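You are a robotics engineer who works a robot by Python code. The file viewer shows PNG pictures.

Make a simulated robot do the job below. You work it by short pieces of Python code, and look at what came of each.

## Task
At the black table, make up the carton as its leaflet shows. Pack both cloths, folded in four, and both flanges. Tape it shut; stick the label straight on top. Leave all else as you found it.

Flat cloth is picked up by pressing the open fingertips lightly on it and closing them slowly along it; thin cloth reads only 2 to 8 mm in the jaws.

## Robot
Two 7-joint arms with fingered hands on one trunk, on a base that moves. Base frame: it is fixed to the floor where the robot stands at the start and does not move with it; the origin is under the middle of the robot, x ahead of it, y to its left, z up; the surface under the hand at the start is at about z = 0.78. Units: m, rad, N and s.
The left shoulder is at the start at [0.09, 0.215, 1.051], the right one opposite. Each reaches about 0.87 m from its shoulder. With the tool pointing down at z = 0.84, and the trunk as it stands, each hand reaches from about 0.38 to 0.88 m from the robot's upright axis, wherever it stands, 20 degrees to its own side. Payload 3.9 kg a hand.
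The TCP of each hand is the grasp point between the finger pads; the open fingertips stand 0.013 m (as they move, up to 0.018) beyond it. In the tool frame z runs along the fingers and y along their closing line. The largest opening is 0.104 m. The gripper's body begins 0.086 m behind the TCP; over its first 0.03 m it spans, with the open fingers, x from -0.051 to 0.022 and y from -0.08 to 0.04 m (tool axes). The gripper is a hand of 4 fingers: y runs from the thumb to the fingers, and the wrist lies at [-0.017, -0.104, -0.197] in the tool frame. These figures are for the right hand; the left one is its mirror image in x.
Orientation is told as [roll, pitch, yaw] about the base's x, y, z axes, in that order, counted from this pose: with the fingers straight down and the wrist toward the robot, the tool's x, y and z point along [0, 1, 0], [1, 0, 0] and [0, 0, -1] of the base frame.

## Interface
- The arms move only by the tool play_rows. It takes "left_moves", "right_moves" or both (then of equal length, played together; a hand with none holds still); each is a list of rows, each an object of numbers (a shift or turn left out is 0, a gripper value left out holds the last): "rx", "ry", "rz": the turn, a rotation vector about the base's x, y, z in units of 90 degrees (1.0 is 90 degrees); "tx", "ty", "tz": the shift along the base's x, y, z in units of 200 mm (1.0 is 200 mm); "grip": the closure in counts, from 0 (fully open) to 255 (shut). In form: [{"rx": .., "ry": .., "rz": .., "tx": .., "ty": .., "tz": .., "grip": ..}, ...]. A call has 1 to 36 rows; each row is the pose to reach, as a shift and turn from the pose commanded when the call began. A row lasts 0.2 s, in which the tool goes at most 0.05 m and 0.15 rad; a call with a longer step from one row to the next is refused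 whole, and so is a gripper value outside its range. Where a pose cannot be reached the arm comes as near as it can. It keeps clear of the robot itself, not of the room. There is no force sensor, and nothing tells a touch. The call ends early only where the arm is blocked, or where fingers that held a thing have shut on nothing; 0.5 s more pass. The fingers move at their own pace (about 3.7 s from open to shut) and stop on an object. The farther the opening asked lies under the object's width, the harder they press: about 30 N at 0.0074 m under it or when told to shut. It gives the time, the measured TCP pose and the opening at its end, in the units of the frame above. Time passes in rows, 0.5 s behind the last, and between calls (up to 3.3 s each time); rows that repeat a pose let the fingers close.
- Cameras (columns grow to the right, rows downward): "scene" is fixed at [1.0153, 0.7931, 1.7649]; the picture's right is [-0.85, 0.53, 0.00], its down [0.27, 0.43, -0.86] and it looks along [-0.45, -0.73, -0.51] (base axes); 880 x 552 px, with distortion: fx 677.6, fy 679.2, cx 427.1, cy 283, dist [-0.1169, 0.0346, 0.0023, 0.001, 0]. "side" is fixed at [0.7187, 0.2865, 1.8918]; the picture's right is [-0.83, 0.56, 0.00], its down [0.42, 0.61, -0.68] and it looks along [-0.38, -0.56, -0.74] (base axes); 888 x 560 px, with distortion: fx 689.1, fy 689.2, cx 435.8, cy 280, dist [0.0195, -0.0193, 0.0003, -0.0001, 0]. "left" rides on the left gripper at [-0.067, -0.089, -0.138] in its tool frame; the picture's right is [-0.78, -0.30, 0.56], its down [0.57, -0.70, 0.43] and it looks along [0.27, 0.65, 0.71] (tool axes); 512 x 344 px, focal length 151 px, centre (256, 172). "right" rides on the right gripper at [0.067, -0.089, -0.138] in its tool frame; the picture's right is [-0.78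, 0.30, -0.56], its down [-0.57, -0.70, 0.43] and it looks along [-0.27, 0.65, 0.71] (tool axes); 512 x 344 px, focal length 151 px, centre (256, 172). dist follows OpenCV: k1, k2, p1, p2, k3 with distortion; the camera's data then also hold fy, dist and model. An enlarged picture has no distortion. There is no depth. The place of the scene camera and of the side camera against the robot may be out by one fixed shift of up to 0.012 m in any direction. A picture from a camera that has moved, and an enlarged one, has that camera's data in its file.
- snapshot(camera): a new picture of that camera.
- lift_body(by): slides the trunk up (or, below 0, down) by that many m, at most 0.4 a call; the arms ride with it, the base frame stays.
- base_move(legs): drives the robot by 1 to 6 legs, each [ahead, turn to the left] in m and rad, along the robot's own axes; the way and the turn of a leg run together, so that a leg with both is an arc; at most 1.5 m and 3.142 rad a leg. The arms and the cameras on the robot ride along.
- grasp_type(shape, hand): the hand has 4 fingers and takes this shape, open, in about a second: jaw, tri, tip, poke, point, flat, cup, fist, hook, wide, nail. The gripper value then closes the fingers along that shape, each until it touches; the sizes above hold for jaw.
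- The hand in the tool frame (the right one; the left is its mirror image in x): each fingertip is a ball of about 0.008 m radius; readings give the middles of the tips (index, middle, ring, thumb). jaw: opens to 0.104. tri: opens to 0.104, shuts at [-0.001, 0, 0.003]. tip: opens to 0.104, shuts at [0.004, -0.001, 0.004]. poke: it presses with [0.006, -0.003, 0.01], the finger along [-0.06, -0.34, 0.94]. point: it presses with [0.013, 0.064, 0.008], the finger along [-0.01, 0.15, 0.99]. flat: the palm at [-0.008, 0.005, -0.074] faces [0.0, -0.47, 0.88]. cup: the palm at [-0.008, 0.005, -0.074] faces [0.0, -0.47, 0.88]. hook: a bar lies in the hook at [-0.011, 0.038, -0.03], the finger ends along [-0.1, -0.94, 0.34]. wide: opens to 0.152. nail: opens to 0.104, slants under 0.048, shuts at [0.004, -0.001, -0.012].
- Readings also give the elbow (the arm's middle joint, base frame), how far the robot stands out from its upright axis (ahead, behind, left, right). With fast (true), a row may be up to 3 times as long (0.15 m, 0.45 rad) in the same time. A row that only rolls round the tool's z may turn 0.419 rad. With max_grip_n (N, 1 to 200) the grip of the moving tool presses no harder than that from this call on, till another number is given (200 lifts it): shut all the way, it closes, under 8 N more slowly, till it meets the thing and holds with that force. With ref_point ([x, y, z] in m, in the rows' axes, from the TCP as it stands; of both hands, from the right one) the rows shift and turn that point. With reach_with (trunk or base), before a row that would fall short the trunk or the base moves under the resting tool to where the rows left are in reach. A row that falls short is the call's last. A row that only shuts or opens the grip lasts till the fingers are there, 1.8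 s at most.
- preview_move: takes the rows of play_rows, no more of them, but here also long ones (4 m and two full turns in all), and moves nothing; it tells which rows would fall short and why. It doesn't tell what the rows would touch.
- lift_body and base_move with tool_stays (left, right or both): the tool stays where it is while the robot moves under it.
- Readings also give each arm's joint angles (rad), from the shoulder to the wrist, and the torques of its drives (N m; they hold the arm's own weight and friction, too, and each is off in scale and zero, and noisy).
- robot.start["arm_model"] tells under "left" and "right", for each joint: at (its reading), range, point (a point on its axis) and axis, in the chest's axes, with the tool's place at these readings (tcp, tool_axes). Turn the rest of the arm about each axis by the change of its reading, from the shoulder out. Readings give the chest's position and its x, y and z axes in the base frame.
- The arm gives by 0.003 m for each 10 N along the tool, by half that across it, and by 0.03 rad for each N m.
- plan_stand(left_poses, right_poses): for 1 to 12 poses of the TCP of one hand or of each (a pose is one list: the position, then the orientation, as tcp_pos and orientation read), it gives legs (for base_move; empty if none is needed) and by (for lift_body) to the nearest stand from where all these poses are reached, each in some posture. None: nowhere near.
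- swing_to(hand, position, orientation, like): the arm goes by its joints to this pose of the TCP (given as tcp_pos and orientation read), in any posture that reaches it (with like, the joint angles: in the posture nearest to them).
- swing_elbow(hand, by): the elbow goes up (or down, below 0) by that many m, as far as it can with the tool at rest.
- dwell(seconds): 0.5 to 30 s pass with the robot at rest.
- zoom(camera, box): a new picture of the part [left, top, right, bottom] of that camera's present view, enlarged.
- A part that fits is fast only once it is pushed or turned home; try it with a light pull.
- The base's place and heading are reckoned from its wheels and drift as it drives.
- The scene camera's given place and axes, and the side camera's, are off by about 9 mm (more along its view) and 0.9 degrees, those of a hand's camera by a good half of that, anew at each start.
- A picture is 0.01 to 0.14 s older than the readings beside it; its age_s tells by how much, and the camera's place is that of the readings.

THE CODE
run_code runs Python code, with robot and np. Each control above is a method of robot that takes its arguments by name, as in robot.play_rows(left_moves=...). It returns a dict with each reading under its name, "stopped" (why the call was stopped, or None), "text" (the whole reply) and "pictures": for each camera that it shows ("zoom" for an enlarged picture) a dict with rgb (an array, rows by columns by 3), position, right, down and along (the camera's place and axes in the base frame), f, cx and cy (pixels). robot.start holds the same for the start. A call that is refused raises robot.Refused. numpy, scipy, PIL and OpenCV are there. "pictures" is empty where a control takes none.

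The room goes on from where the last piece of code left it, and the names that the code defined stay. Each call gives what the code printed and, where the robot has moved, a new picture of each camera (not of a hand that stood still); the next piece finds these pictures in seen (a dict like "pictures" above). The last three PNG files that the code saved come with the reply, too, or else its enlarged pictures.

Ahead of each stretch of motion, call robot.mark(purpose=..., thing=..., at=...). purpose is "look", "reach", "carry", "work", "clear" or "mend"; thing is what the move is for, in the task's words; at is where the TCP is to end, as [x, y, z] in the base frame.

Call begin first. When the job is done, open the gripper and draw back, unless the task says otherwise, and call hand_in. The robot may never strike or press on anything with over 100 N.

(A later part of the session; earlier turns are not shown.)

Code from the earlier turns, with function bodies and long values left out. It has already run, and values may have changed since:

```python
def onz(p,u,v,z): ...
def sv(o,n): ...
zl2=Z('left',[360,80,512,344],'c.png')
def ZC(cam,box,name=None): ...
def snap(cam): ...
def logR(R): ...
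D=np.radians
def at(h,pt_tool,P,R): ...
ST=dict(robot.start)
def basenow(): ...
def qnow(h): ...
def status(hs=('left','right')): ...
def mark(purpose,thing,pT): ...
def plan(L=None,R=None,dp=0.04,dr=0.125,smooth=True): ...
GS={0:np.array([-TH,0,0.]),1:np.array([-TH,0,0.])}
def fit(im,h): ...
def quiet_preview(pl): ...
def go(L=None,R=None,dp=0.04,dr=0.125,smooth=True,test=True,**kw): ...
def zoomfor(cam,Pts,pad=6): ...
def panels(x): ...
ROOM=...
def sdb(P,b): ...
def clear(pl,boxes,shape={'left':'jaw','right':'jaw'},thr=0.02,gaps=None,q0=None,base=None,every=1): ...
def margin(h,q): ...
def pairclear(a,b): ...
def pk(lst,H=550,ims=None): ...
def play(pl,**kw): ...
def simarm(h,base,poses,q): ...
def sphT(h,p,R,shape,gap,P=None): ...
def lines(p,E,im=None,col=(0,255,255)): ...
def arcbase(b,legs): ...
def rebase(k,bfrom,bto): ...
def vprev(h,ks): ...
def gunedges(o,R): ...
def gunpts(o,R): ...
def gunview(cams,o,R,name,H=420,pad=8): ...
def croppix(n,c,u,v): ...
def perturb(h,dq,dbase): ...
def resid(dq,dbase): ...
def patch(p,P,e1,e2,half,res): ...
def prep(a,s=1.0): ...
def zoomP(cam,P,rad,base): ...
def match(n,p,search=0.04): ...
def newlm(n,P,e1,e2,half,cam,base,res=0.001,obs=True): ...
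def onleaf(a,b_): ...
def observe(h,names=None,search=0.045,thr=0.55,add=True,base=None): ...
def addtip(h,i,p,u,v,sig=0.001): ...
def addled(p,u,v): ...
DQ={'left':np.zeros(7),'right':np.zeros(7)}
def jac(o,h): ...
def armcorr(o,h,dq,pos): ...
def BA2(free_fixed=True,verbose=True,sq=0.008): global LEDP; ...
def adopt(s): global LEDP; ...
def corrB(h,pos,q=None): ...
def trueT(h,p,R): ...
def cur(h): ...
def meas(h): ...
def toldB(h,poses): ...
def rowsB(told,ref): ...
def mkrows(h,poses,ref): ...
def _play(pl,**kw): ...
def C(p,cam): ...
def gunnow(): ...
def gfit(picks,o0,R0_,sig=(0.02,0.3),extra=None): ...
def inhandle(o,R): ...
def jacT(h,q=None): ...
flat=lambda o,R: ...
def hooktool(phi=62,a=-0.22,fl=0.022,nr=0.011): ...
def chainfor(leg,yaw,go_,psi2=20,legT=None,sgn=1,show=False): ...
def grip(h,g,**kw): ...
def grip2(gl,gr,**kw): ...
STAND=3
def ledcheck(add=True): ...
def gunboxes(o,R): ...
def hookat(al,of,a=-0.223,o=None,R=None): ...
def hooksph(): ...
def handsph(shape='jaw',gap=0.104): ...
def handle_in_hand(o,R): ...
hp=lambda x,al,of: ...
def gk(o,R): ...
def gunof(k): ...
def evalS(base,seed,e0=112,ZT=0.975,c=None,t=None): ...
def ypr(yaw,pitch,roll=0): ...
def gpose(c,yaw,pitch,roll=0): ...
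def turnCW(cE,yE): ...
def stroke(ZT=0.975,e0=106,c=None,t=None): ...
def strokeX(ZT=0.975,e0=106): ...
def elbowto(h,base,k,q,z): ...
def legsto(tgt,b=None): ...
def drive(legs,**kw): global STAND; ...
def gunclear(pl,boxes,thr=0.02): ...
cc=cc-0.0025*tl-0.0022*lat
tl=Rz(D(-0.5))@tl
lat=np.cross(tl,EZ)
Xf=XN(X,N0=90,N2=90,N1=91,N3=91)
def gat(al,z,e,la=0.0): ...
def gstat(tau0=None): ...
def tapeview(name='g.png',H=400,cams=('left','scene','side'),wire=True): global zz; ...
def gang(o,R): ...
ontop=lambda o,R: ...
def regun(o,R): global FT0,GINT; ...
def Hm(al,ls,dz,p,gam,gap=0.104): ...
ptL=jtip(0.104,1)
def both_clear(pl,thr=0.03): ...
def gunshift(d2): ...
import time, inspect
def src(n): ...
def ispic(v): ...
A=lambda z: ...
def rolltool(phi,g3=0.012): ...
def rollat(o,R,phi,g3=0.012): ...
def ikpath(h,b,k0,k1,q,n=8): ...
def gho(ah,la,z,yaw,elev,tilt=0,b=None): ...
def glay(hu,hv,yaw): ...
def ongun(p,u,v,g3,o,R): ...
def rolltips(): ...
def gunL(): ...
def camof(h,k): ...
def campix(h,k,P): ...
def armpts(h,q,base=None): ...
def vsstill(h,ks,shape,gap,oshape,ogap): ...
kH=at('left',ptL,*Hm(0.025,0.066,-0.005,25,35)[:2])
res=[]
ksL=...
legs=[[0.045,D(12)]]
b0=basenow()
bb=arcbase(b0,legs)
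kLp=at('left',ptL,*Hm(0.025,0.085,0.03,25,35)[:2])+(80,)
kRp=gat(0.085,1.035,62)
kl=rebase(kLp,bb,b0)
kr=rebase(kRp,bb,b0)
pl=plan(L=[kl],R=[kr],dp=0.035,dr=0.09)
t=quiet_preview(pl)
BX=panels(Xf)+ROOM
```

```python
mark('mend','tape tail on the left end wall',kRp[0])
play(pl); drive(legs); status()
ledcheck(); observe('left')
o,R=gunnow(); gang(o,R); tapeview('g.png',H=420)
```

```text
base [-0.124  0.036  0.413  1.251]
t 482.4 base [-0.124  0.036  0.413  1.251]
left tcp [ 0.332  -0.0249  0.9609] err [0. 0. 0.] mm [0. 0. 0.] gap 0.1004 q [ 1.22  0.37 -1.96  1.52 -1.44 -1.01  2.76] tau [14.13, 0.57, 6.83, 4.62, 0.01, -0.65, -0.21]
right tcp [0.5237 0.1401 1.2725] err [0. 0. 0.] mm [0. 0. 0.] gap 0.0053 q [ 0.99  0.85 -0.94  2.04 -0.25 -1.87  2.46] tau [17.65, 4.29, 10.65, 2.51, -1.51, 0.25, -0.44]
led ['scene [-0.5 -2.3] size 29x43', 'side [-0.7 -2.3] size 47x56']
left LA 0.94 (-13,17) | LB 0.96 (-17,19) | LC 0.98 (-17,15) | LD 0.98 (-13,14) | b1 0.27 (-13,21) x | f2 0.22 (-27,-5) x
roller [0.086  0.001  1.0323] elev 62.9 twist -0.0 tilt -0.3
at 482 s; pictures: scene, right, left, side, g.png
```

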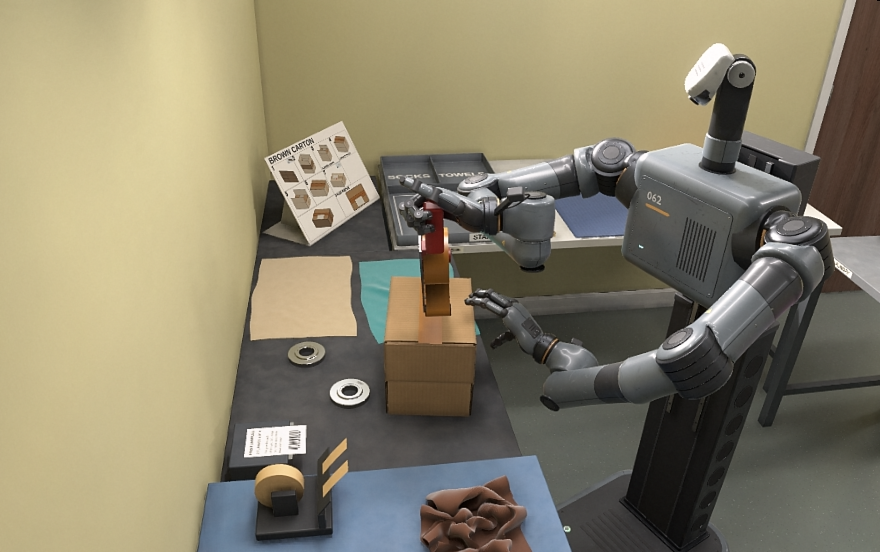

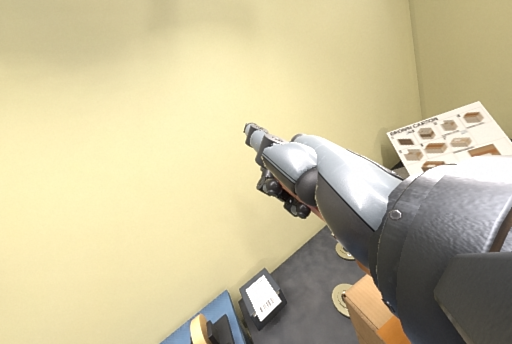

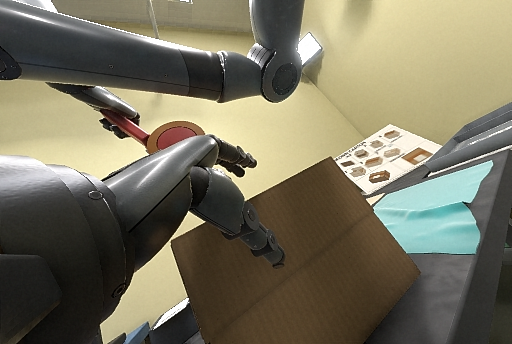

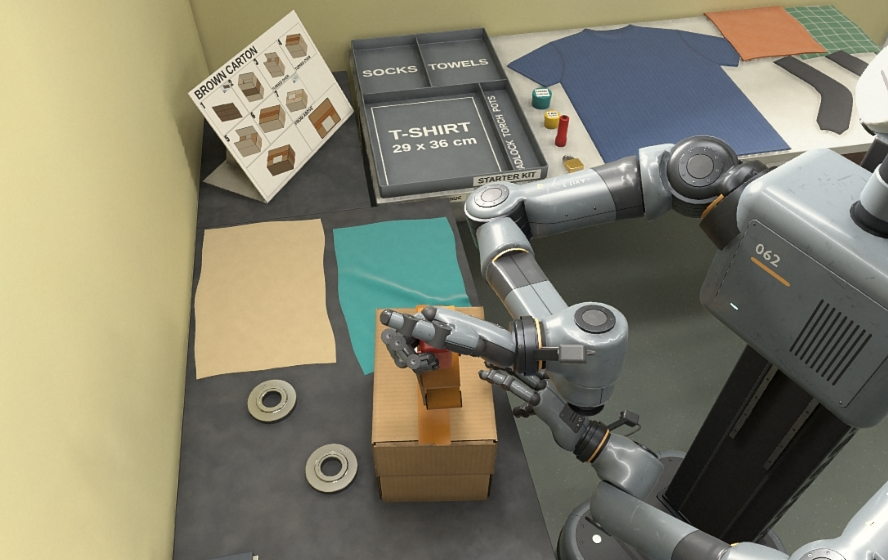

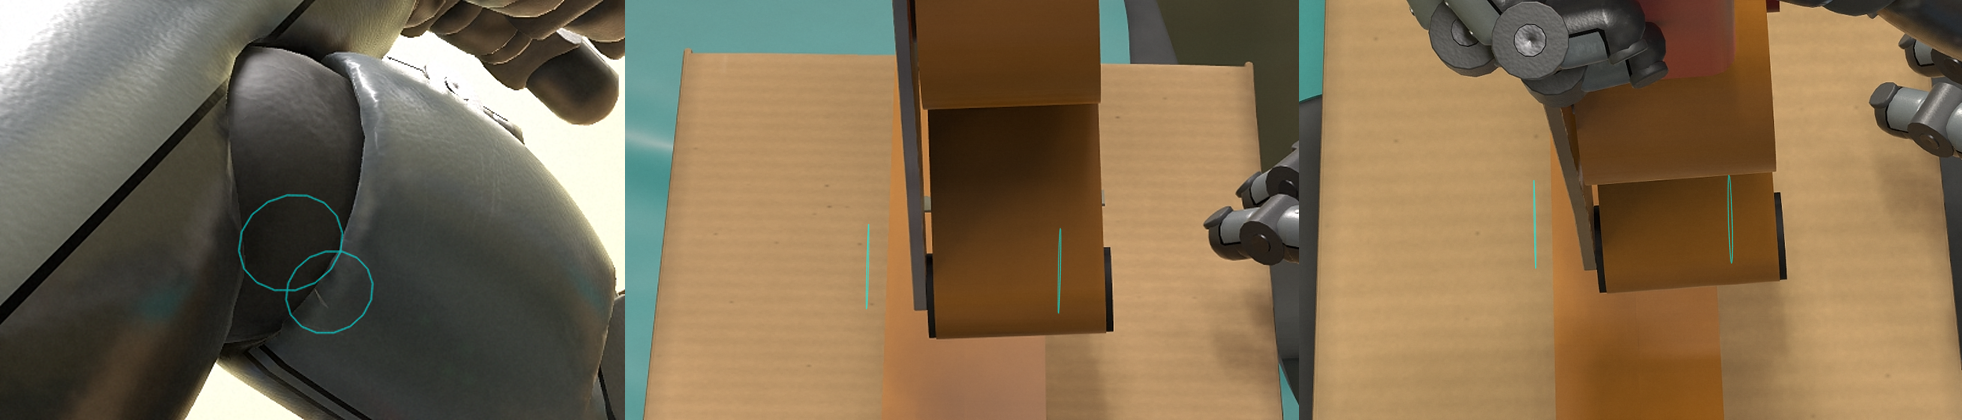

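```python
old={h:meas(h) for h in ('left','right')}; DQ_old={h:DQ[h].copy() for h in DQ}
sol=BA2(verbose=False); print({h:np.round(np.degrees(sol['DQ'][h]-DQ[h]),2) for h in DQ}, np.round(sol['GS'][STAND]-GS[STAND],4))
adopt(sol)
for h in old: print(h,np.round((meas(h)[0]-old[h][0])*1000,1),np.round(np.degrees(logR(meas(h)[1]@old[h][1].T)),2))
o,R=gunnow(); hpt=o+R@[-0.27,0.026,0]
tapeview('g.png',H=420)
gv={c:zoomfor(c,gunpts(o,R),pad=12) for c in ('left','scene','side')}
sv(np.hstack([fit(A(gv[c]),420) for c in gv]),'a.png')
```

```text
cost 25.6 n 514 table 0.7804 led [ 0.1475 -0.1208  0.2516]
DQ deg {'left': array([ 0.12,  0.02, -0.02,  0.33, -0.02,  0.65,  0.2 ]), 'right': array([-0.11, -0.17,  0.04,  0.49,  0.01,  0.03,  0.11])}
{'left': array([-0.12,  0.01,  0.07,  0.27, -0.07, -0.19,  0.15]), 'right': array([ 0.01, -0.02,  0.  , -0.02, -0.03,  0.01, -0.  ])} [-0.0033 -0.0002 -0.0021]
left [-2.2 -4.4  1.4] [-0.46  0.12 -0.32]
right [ 0.3 -3.7  0.1] [ 0.01 -0.02 -0.19]
at 482 s; pictures: g.png, a.png
```

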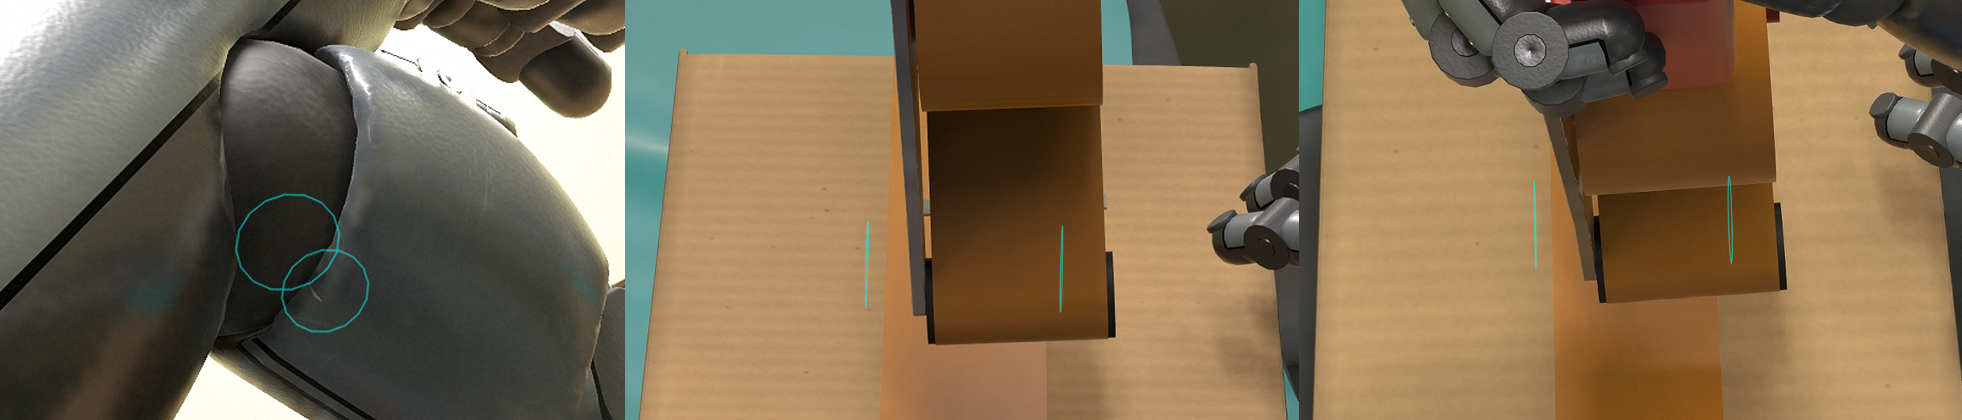

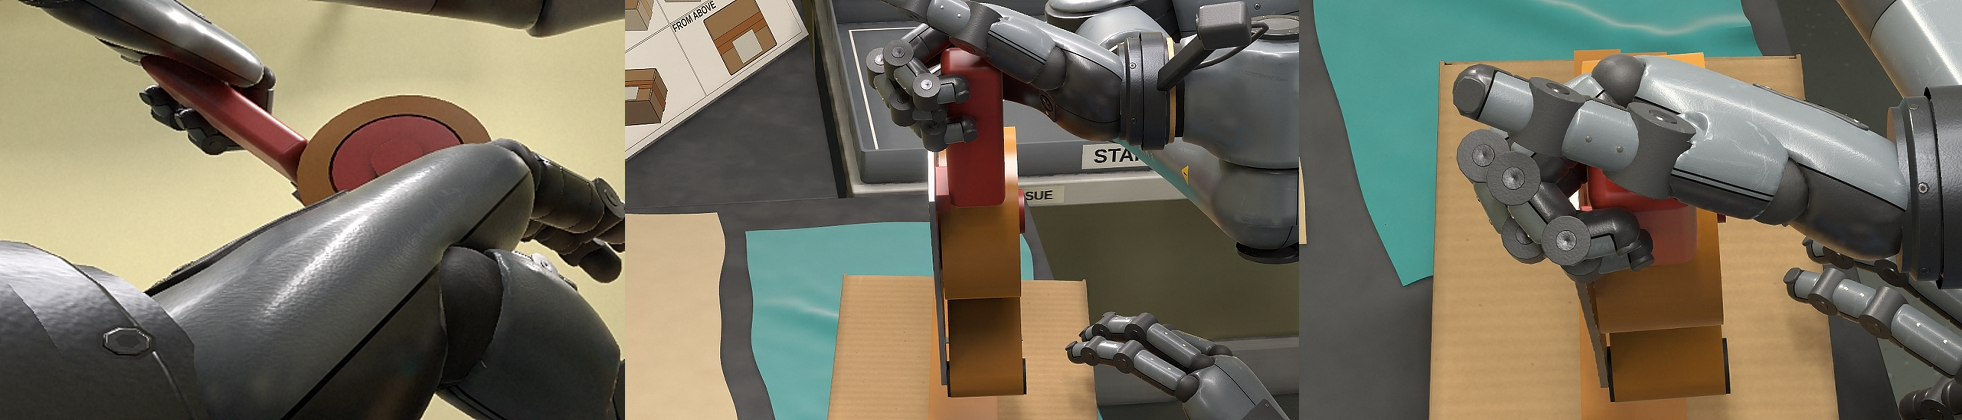

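```python
picks=pk([(1113,294,'rol'),(927,301,'rolF'),(1784,246,'rol'),(1599,259,'rolF')],H=420,ims=zz)+pk([(1024,212,'hub'),(403,163,'hub')],H=420,ims=list(gv.values()))
o2,R2=gfit(picks,o,R,sig=(0.05,0.5),extra=lambda o_,R_:(o_+R_@[-0.27,0.026,0]-hpt)/0.004); regun(o2,R2); handle_in_hand(o2,R2); gang(o2,R2)
sv(np.hstack([fit(lines(gv[c],gunedges(o2,R2)),420) for c in gv]),'a.png')
kH=at('left',ptL,*Hm(0.025,0.066,-0.022,25,35)[:2])+(80,)
ksL=[gat(0.085,1.0,55),gat(0.085,0.9875,48),gat(0.1317,0.9875,32),gat(0.1437,0.9755,24),gat(0.1437,0.945,16),gat(0.1437,0.91,12)]
pl=plan(L=[kH]*6,R=ksL,dp=0.02); t=quiet_preview(pl); print(t[:200])
BLUE=[('brown',np.array([0.40,0.44,0.89]),np.eye(3),np.array([0.09,0.11,0.035]))]
clear(pl,ROOM+BLUE,shape={'left':'jaw','right':'hook'},gaps={'left':0.104},thr=0.035,every=2); gunclear(pl,ROOM+BLUE,0.04)
```

```text
res [-1.   1.3  1.3  1.1 -1.4 -0.9  0.7 -0.6 -0.6 -0.4 -1.  -0.9]
  a -0.17 x -0.117 along 0.001 off 0.017
  a -0.20 x -0.087 along 0.002 off 0.014
  a -0.23 x -0.057 along 0.003 off 0.011
  a -0.26 x -0.027 along 0.003 off 0.009
  a -0.29 x 0.003 along 0.004 off 0.006
  g3 in (along,off) [-0.89 -0.44]
  tips [[0.008, 0.002, 0.028], [-0.012, 0.015, 0.033], [-0.03, -0.001, 0.03], [0.052, 0.053, 0.009]]
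roller [ 0.0875 -0.0115  1.0241] elev 66.0 twist -1.1 tilt 2.8
every row is in reach
left fingertips at the last pose, as now bent (base frame): [[0.317, -0.188, 0.962], [0.338, -0.18, 0.963], [0.359, -0.167, 0.964], [0.308, -0.136, 0.854]]
right fingertips at th
left rows 22 ikerr 0.0001 qend [ 1.02  0.31 -1.81  1.28 -1.72 -0.89  2.9 ] elbow [0.0819 0.388  1.1011] wrist [0.2419 0.1038 0.9088]
right rows 22 ikerr 0.0007 qend [ 1.09 -0.29 -1.51  0.13 -0.33 -1.31  2.26] elbow [0.1685 0.0828 1.1098] wrist [0.3904 0.3467 0.9818]
18 r.arm-brown 1
20 r.arm-blue 30 | r.arm-brown -30 | L.arm-R.arm 34
gun []
at 482 s; pictures: scene, side, a.png
```

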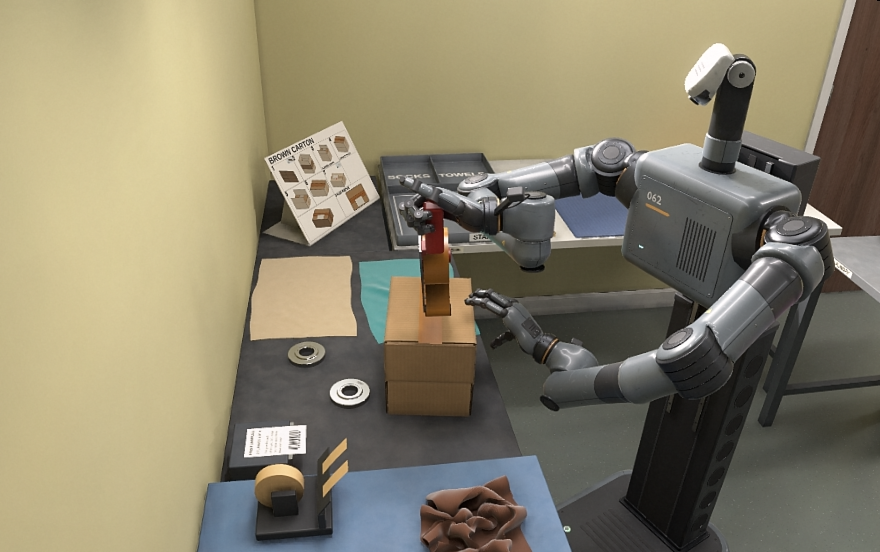

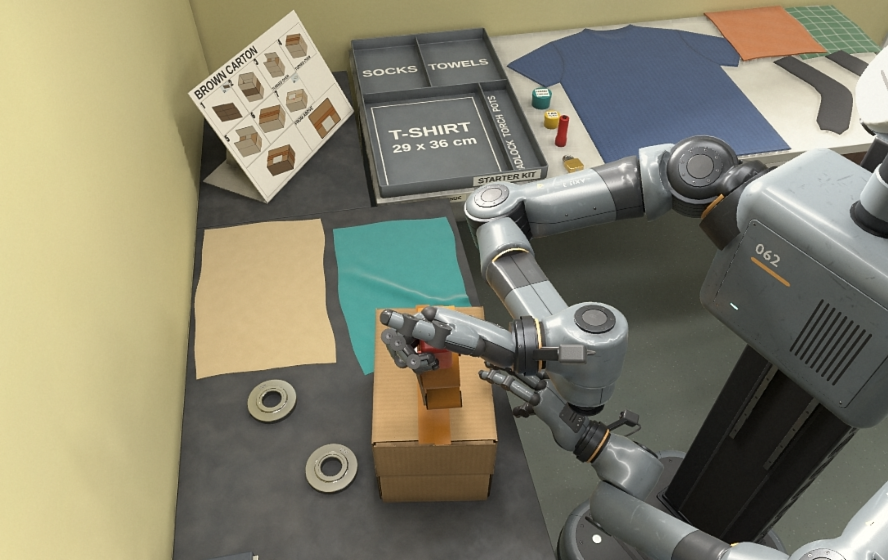

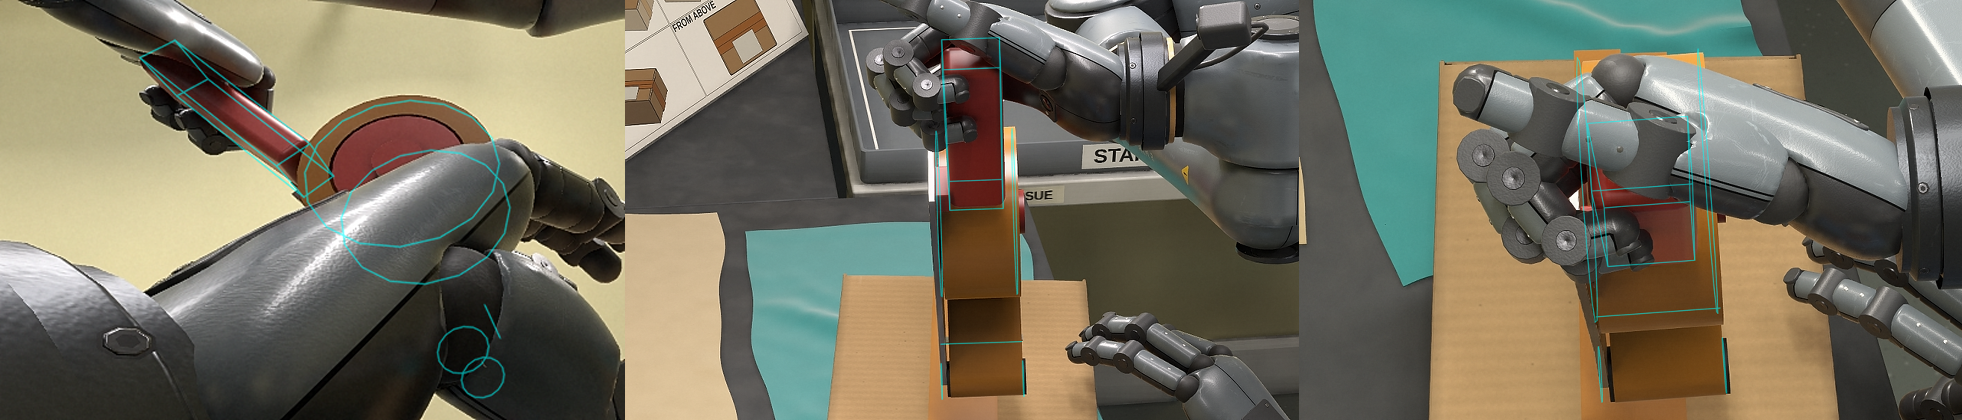

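```python
ps=snap('scene')
for u,v in [(421,508),(505,478),(530,548),(425,550),(470,490)]:
    print((u,v),[np.round(onz(ps,u,v,z)[:2],3).tolist() for z in (0.865,0.89,0.915)])
print(np.round(onz(ps,536,457,0.863),3),np.round(onz(ps,208,484,0.863),3))
sv(np.hstack([fit(A(ZC('scene',[380,440,580,552])),500),fit(A(zl2),500)]),'a.png')
for e,z in ((12,0.91),(16,0.915),(20,0.92),(12,0.94)):
    k=gat(0.1437,z,e); r_=ikpath('right',basenow(),cur('right'),k,qnow('right'),8)[-1]; S=sphT('right',*k,'hook',0,r_[3]); m=S[0][:,1]>0.24
    j=np.argsort((S[0][:,2]-S[1])+~m)[:3]; print(e,z,[(S[2][i],np.round(S[0][i],3).tolist(),round(S[1][i],3)) for i in j])
```

```text
(421, 508) [[0.522, 0.373], [0.525, 0.394], [0.528, 0.415]]
(505, 478) [[0.365, 0.325], [0.372, 0.348], [0.38, 0.37]]
(530, 548) [[0.36, 0.477], [0.368, 0.495], [0.375, 0.513]]
(425, 550) [[0.527, 0.458], [0.53, 0.476], [0.533, 0.495]]
(470, 490) [[0.432, 0.344], [0.438, 0.366], [0.443, 0.388]]
[0.296 0.281 0.863] [0.889 0.275 0.863]
12 0.91 [('arm', [0.331, 0.321, 0.925], np.float64(0.038)), ('arm', [0.332, 0.323, 0.929], np.float64(0.031)), ('arm', [0.319, 0.298, 0.946], np.float64(0.031))]
16 0.915 [('arm', [0.332, 0.323, 0.944], np.float64(0.038)), ('arm', [0.332, 0.325, 0.948], np.float64(0.031)), ('arm', [0.323, 0.297, 0.962], np.float64(0.031))]
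20 0.92 [('arm', [0.332, 0.321, 0.964], np.float64(0.038)), ('arm', [0.332, 0.323, 0.969], np.float64(0.031)), ('arm', [0.324, 0.293, 0.981], np.float64(0.031))]
12 0.94 [('arm', [0.333, 0.329, 0.95], np.float64(0.038)), ('arm', [0.333, 0.331, 0.955], np.float64(0.031)), ('arm', [0.324, 0.302, 0.969], np.float64(0.031))]
at 482 s; pictures: a.png
```

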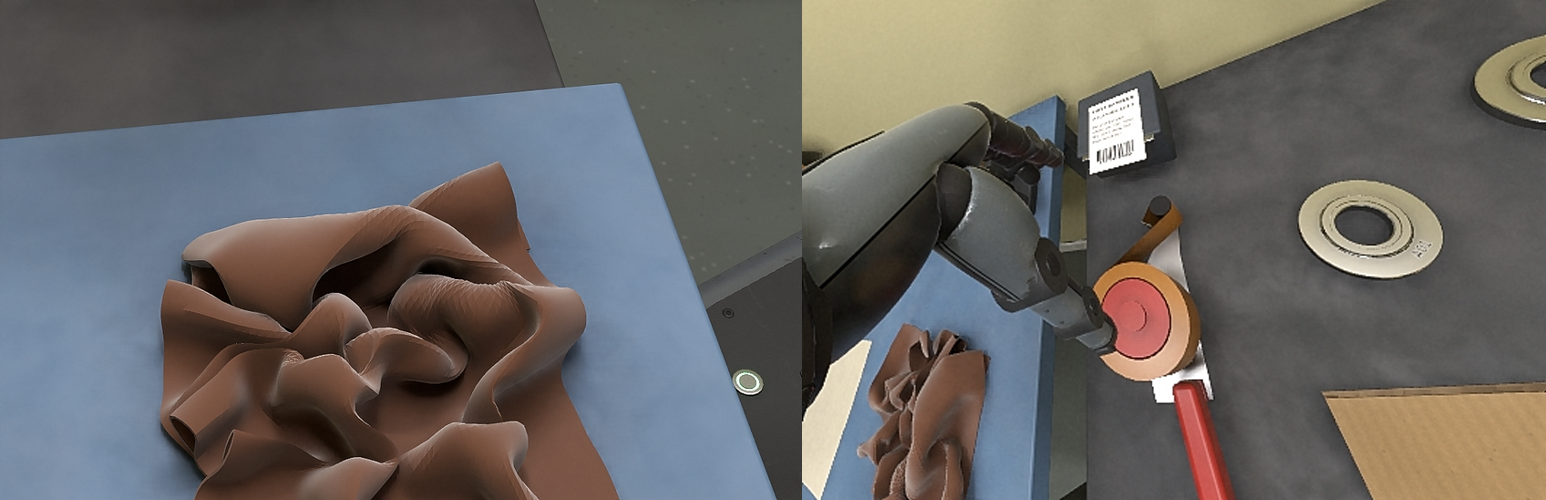

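```python
k=gat(0.095,1.018,32,0.004)
mark('mend','tape tail on the left end wall',k[0])
kH1=at('left',ptL,*Hm(0.025,0.066,0.012,25,35)[:2])+(80,)
go(L=[kH1,kH],R=[gat(0.09,1.02,45,0.002),k],dp=0.02,dr=0.08)
status(); tauA=np.array(ST['right_joint torques'])
o,R=gunnow(); hpt=o+R@[-0.27,0.026,0]; gang(o,R)
tapeview('g.png',H=420)
gv={c:zoomfor(c,gunpts(o,R),pad=12) for c in ('left','scene','side')}
sv(np.hstack([fit(lines(gv[c],gunedges(o,R)),420) for c in gv]),'a.png')
```

```text
t 485.6 base [-0.126  0.035  0.411  1.251]
left tcp [ 0.3518 -0.025   0.922 ] err [ 0.1  0.  13.3] mm [-1.4 -1.7  0.1] gap 0.106 q [ 1.16  0.26 -1.99  1.28 -1.52 -1.06  2.89] tau [3.92, 1.68, -7.05, 0.69, 0.12, 5.38, -0.5]
right tcp [0.549  0.2597 1.1522] err [ 0.2  0.6 -0.6] mm [ 1.  -0.7 -0.1] gap 0.0046 q [ 1.18  0.5  -1.32  1.48 -0.28 -1.8   2.22] tau [20.18, 3.98, 10.44, 2.18, -1.57, -0.21, -0.57]
roller [0.0983 0.0051 1.012 ] elev 33.1 twist 0.0 tilt -0.5
at 486 s; pictures: scene, right, left, side, g.png, a.png
```

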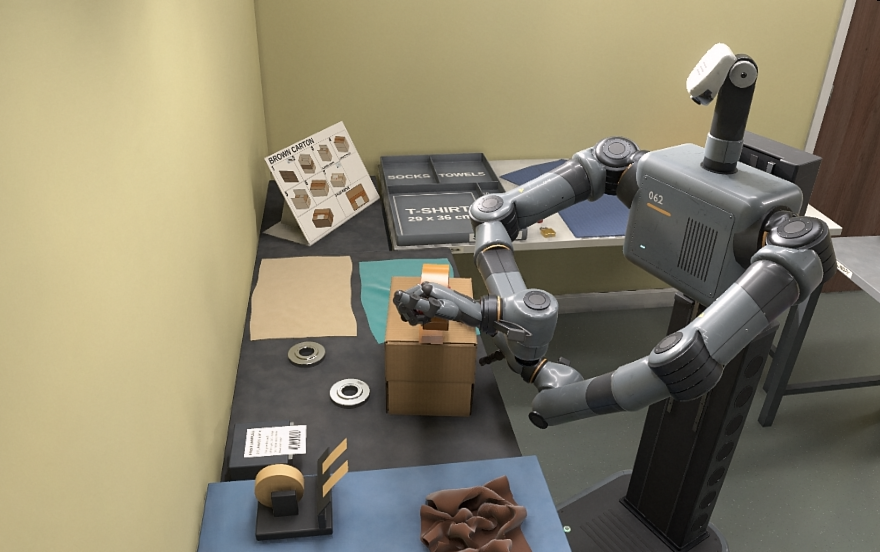

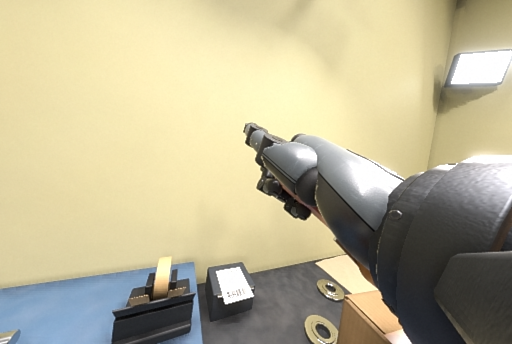

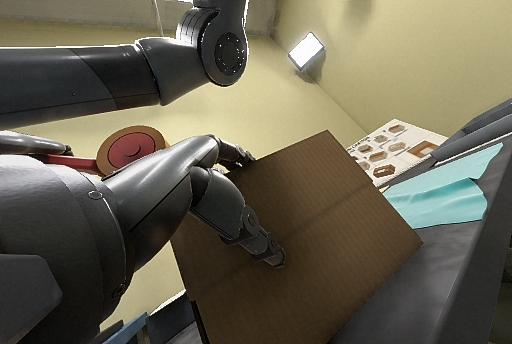

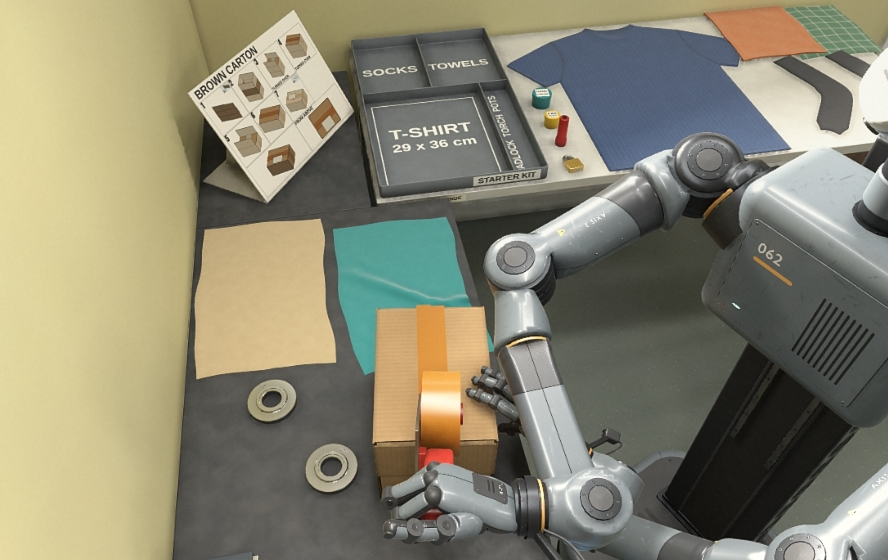

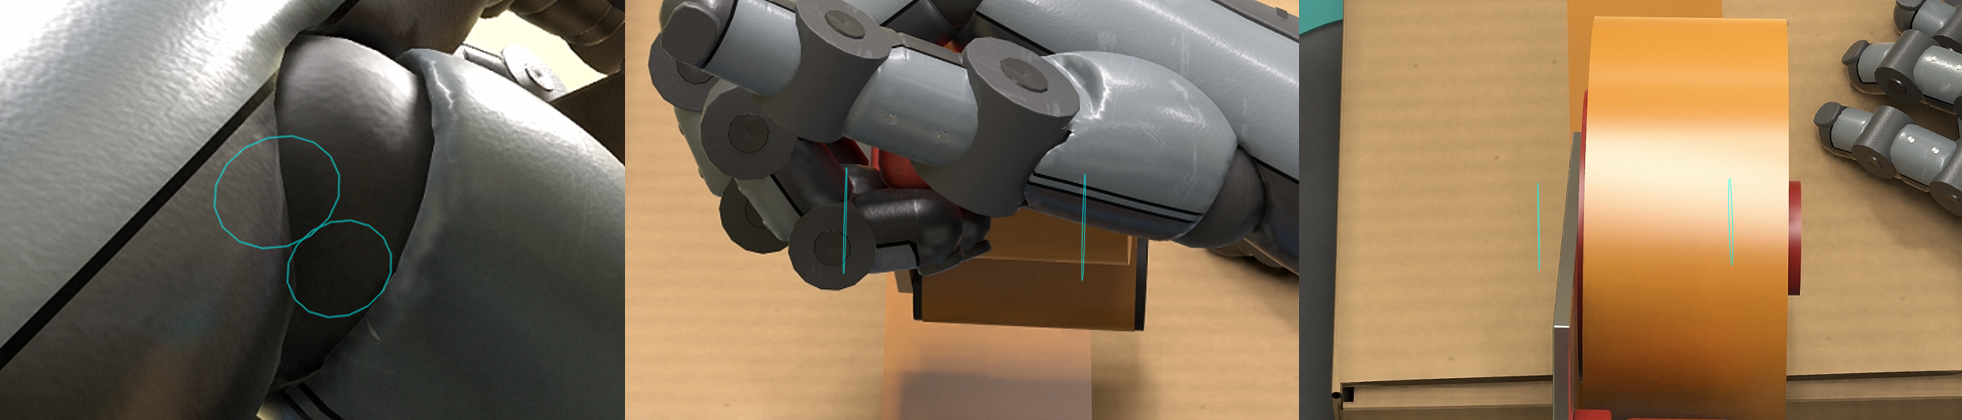

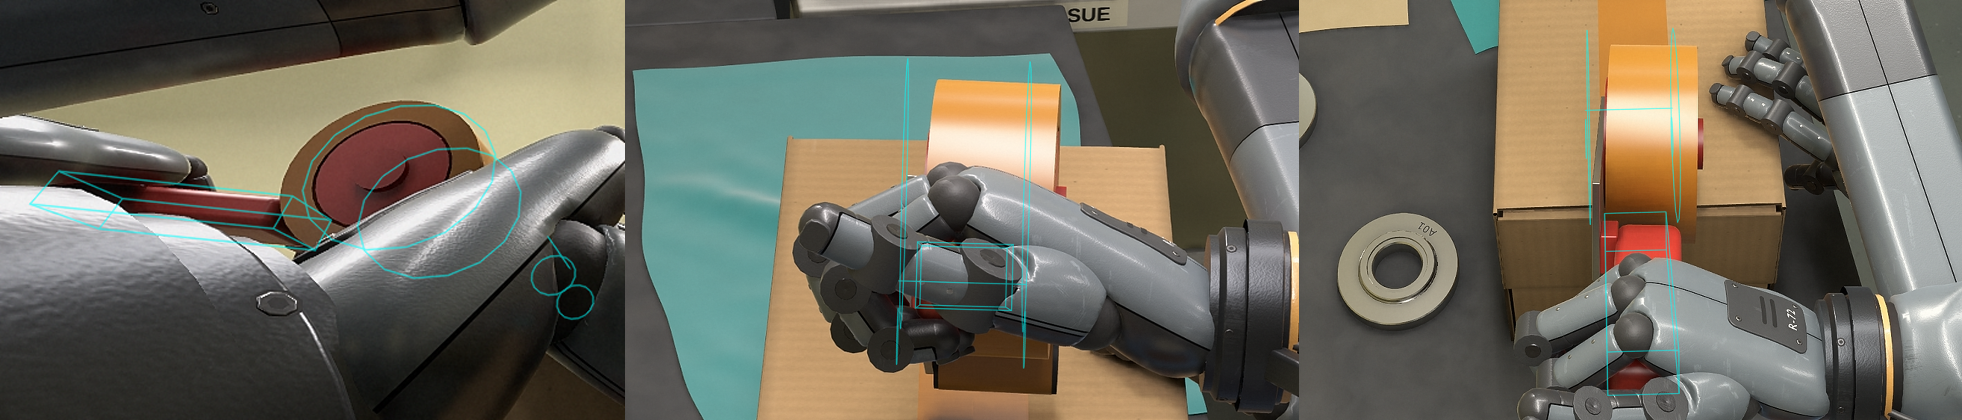

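```python
picks=pk([(1143,281,'rol'),(915,272,'rolF'),(1801,238,'hub')],H=420,ims=zz)+pk([(382,170,'hub')],H=420,ims=list(gv.values()))
o2,R2=gfit(picks,o,R,sig=(0.05,0.5),extra=lambda o_,R_:(o_+R_@[-0.27,0.026,0]-hpt)/0.004); regun(o2,R2); handle_in_hand(o2,R2); gang(o2,R2)
oc,Rc=gunof(cur('right')); gang(oc,Rc)
DOFF=oc-o2; print(DOFF)
```

```text
res [-1.1  0.6  1.3 -0.3 -0.4 -2.6 -0.9  0.7]
  a -0.17 x -0.117 along -0.007 off 0.020
  a -0.20 x -0.087 along -0.005 off 0.018
  a -0.23 x -0.057 along -0.003 off 0.015
  a -0.26 x -0.028 along -0.001 off 0.012
  a -0.29 x 0.002 along 0.001 off 0.009
  g3 in (along,off) [-0.91 -0.41]
  tips [[0.008, 0.002, 0.028], [-0.011, 0.014, 0.033], [-0.029, -0.003, 0.028], [0.052, 0.053, 0.009]]
roller [ 0.1051 -0.0069  1.0023] elev 34.7 twist 3.1 tilt -0.9
roller [ 0.1015 -0.0082  1.0081] elev 33.6 twist 3.1 tilt -0.4
[-0.0018 -0.0033  0.0058]
at 486 s; pictures: none, as the robot has not moved
```

```python
ks=[gat(0.100,0.992,32,-0.001),gat(0.103,0.974,30,-0.002),gat(0.124,0.973,25,-0.002)]
mark('mend','tape tail on the left end wall',ks[-1][0])
go(R=ks,dp=0.008,dr=0.05)
gstat(tauA); gang(*gunnow()); tapeview('g.png',H=420)
```

```text
roller al,lat,z [ 0.1247 -0.0024  0.9726] err [ 0.8 -0.4 -0.2] tips [[0, 0], [-2, -2], [-1, -3]] push al,lat,z [-0.2 -1.5 -2.8] L [-0.6 -0.4 16.3]
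roller [ 0.1247 -0.0024  0.9726] elev 24.9 twist 0.2 tilt -0.1
at 490 s; pictures: scene, right, side, g.png
```

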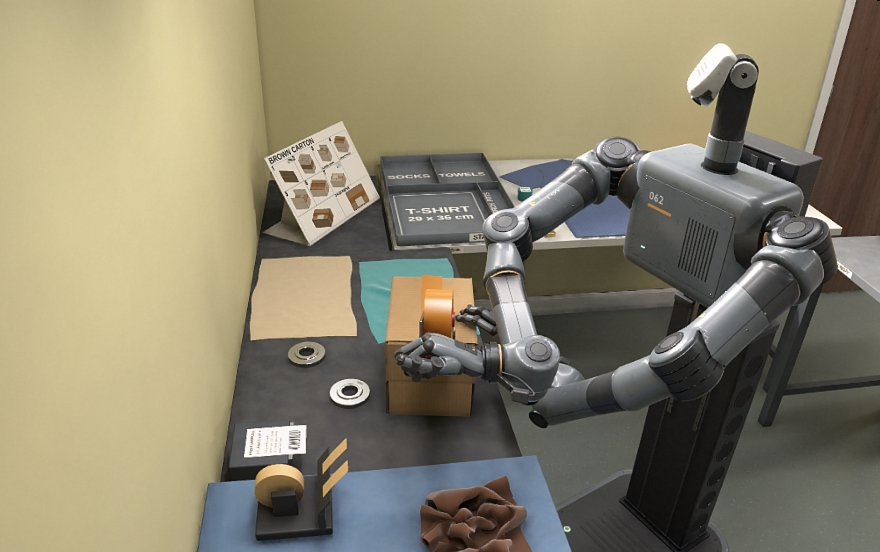

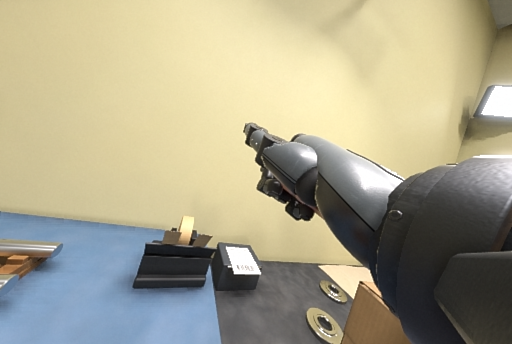

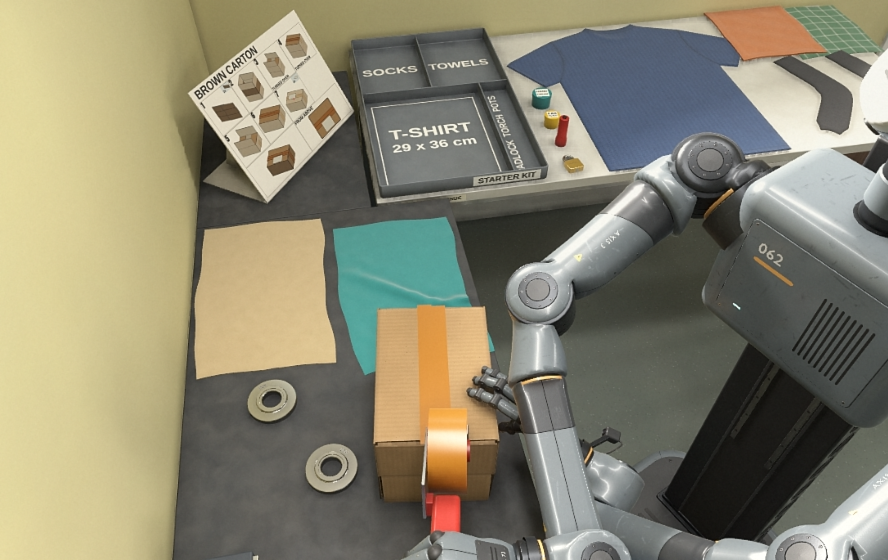

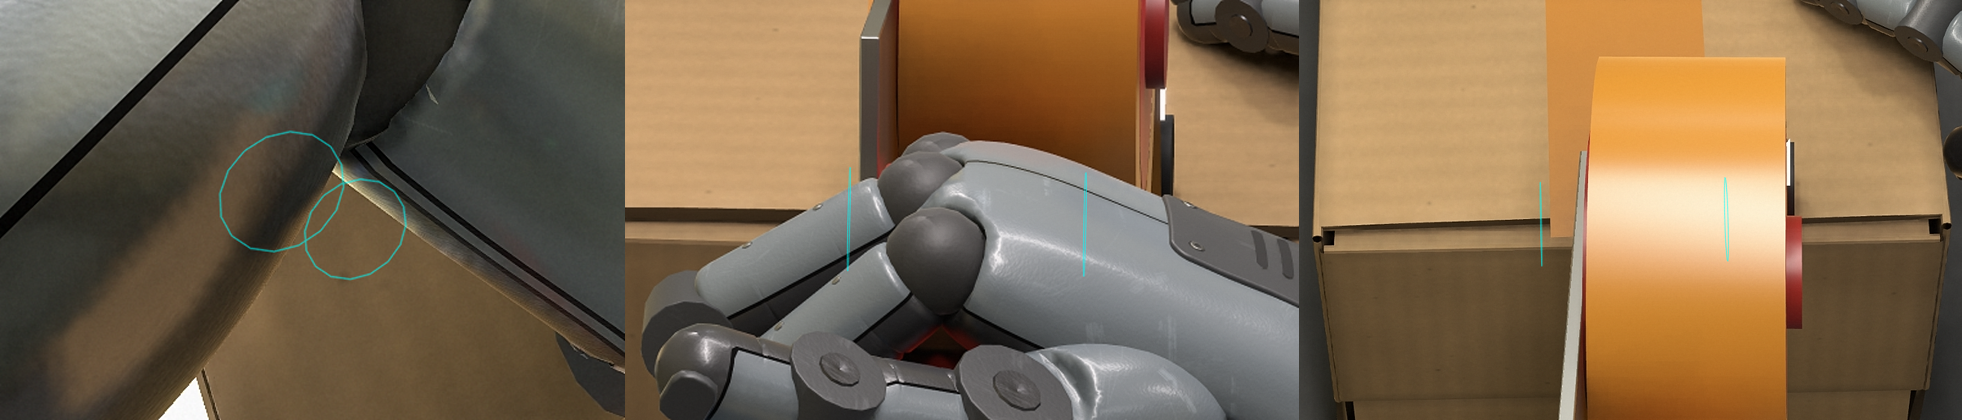

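```python
o,R=gunnow(); hpt=o+R@[-0.28,0.026,0]
picks=pk([(1173,168,'rol'),(1166,30,'hub'),(1794,178,'rol'),(1802,272,'hub'),(862,38,'pT')],H=420,ims=zz)
o2,R2=gfit(picks,o,R,sig=(0.05,0.5),extra=lambda o_,R_:np.r_[(o_+R_@[-0.28,0.026,0]-hpt)/0.004,(o_[2]-0.9875)/0.002]); handle_in_hand(o2,R2); gang(o2,R2)
for q in pk([(1322,228,0),(1942,214,0),(1551,237,0),(1546,2,0),(1702,2,0)],H=420,ims=zz):
    P=onz(q[0],q[1],q[2],0.9755); print(np.round([(P-cc)@tl,(P-cc)@lat],4))
print(ST['right_fingertips'],ST['right_opening'] if 'right_opening' in ST else ''); status()
```

```text
res [-0.5 -0.5  0.9 -0.6 -0.1  0.6  0.7 -0.1 -1.   0.1]
  a -0.17 x -0.116 along -0.013 off 0.015
  a -0.20 x -0.087 along -0.010 off 0.015
  a -0.23 x -0.057 along -0.007 off 0.015
  a -0.26 x -0.027 along -0.003 off 0.015
  a -0.29 x 0.003 along -0.000 off 0.015
  g3 in (along,off) [-0.91 -0.41]
  tips [[0.008, 0.002, 0.028], [-0.011, 0.011, 0.032], [-0.029, -0.005, 0.026], [0.052, 0.053, 0.009]]
roller [ 0.1186 -0.0212  0.9851] elev 20.9 twist 4.0 tilt 1.0
[0.1256 0.0879]
[ 0.1271 -0.092 ]
[0.1307 0.0216]
[0.0513 0.0218]
[ 0.0529 -0.0256]
[[0.0083, -0.0065, -0.0478], [-0.0109, -0.0006, -0.0406], [-0.0292, -0.0121, -0.0536], [0.0516, 0.0474, -0.0407]] 
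t 489.5 base [-0.127  0.036  0.411  1.25 ]
left tcp [ 0.351  -0.0255  0.925 ] err [-0.6 -0.4 16.3] mm [-1.7 -1.9  0.1] gap 0.1046 q [ 1.16  0.26 -1.98  1.28 -1.53 -1.07  2.89] tau [4.14, 3.51, -8.54, 0.23, 0.16, 6.41, -0.56]
right tcp [0.5504 0.3043 1.0786] err [ 0.6  0.6 -0.4] mm [-0.1 -0.1 -0.2] gap 0.0032 q [ 1.18  0.33 -1.44  1.21 -0.25 -1.69  2.19] tau [19.68, 2.24, 9.16, 1.21, -1.07, -0.48, 0.16]
at 490 s; pictures: none, as the robot has not moved
```

```python
regun(o2,R2)
ks=[gat(0.121,0.988,19,0.002),gat(0.132,0.987,16,0.003),gat(0.140,0.984,14,0.003),gat(0.132,0.985,12,0.004)]
pl=plan(R=ks,dp=0.006,dr=0.04); vsstill('right',pl['right'][::2],'hook',0,'jaw',0.104); print(quiet_preview(pl)[:150])
play(pl)
gstat(tauA); gang(*gunnow()); tapeview('g.png',H=420)
```

```text
[74, 76, 76, 77, 78, 72]
every row is in reach
right fingertips at the last pose, as now bent (base frame): [[0.612, 0.107, 1.06], [0.613, 0.085, 1.058], [0.589, 0.078, 1.053]
roller al,lat,z [0.1342 0.0082 0.977 ] err [ 2.3  4.2 -7.8] tips [[0, -4], [-1, -8], [-2, 3]] push al,lat,z [-1.8 -0.8 -0.9] L [-0.8 -0.5 16. ]
roller [0.1342 0.0082 0.977 ] elev 13.1 twist -0.4 tilt -1.5
at 492 s; pictures: scene, right, side, g.png
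```

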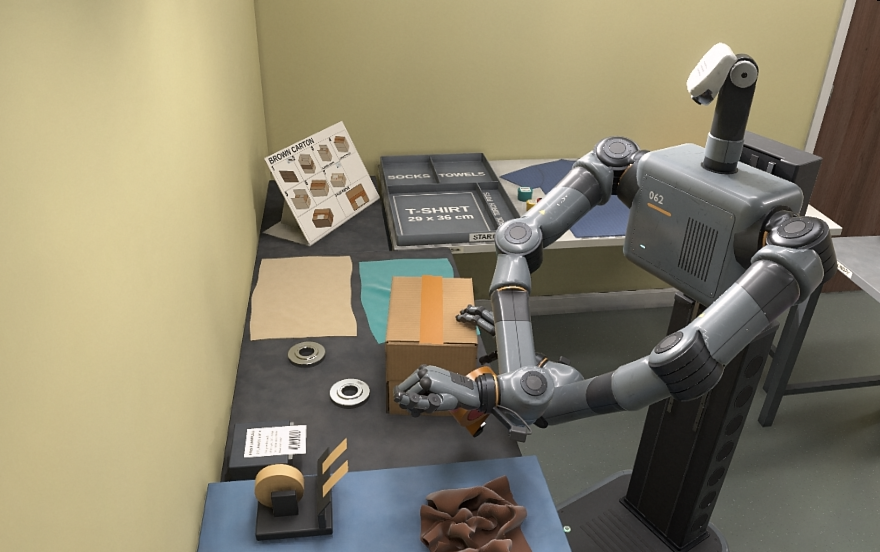

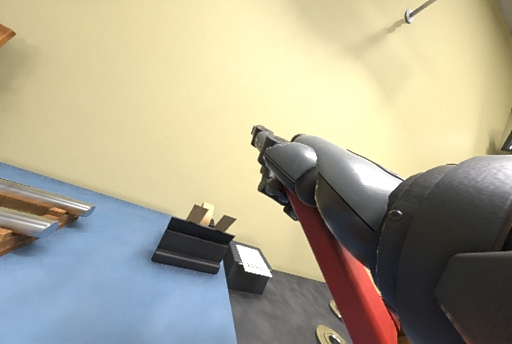

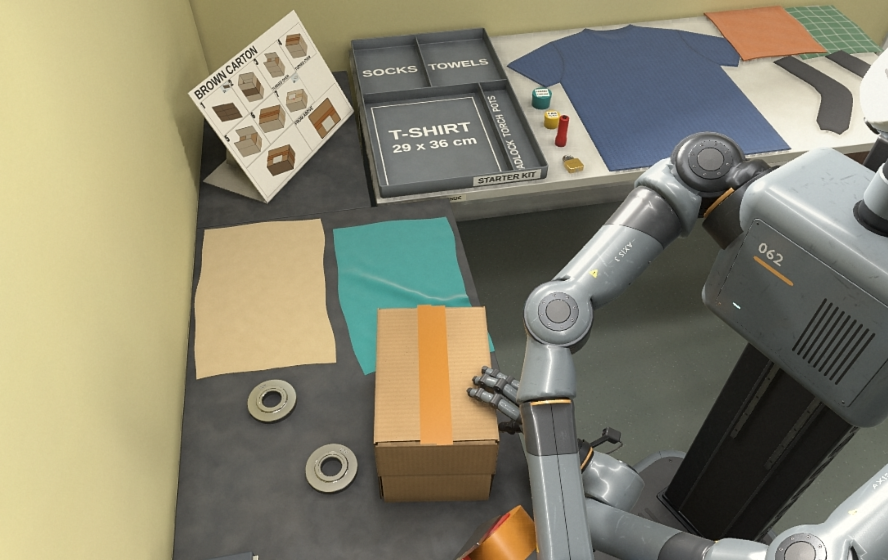

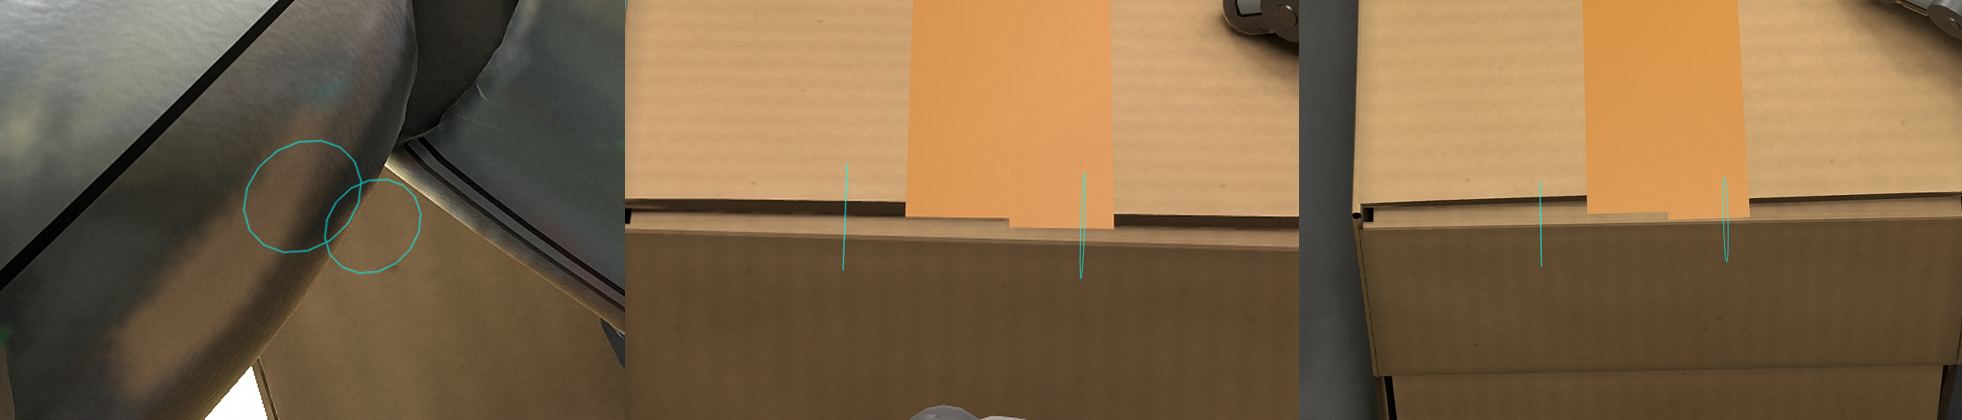

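```python
z1=ZC('scene',[380,340,560,460]); z2=ZC('side',[420,470,580,560]); pr=snap('right'); pl_=snap('left')
sv(fit(A(z1),900),'a.png'); sv(fit(A(z2),600),'b.png'); sv(np.hstack([fit(A(pr),620),fit(A(pl_),620)]),'c.png')
status(); print(ST['right_fingertips'])
```

```text
t 492.4 base [-0.127  0.036  0.411  1.251]
left tcp [ 0.3509 -0.0255  0.9247] err [-0.8 -0.5 16. ] mm [-1.9 -1.8 -0.2] gap 0.1046 q [ 1.16  0.26 -1.99  1.28 -1.53 -1.07  2.9 ] tau [4.31, 3.64, -8.3, -0.72, 0.2, 6.21, -0.63]
right tcp [0.5603 0.3336 1.0344] err [ 0.9  1.4 -0.9] mm [ 0.9 -1.7  0.4] gap 0.0007 q [ 1.2   0.22 -1.55  0.99 -0.25 -1.54  2.17] tau [20.66, 2.82, 8.63, 0.47, -1.23, -0.61, -0.46]
[[0.0078, -0.0068, -0.0515], [-0.0106, -0.0018, -0.0489], [-0.0285, -0.0138, -0.0505], [0.0426, 0.0514, -0.0427]]
at 492 s; pictures: a.png, b.png, c.png
```

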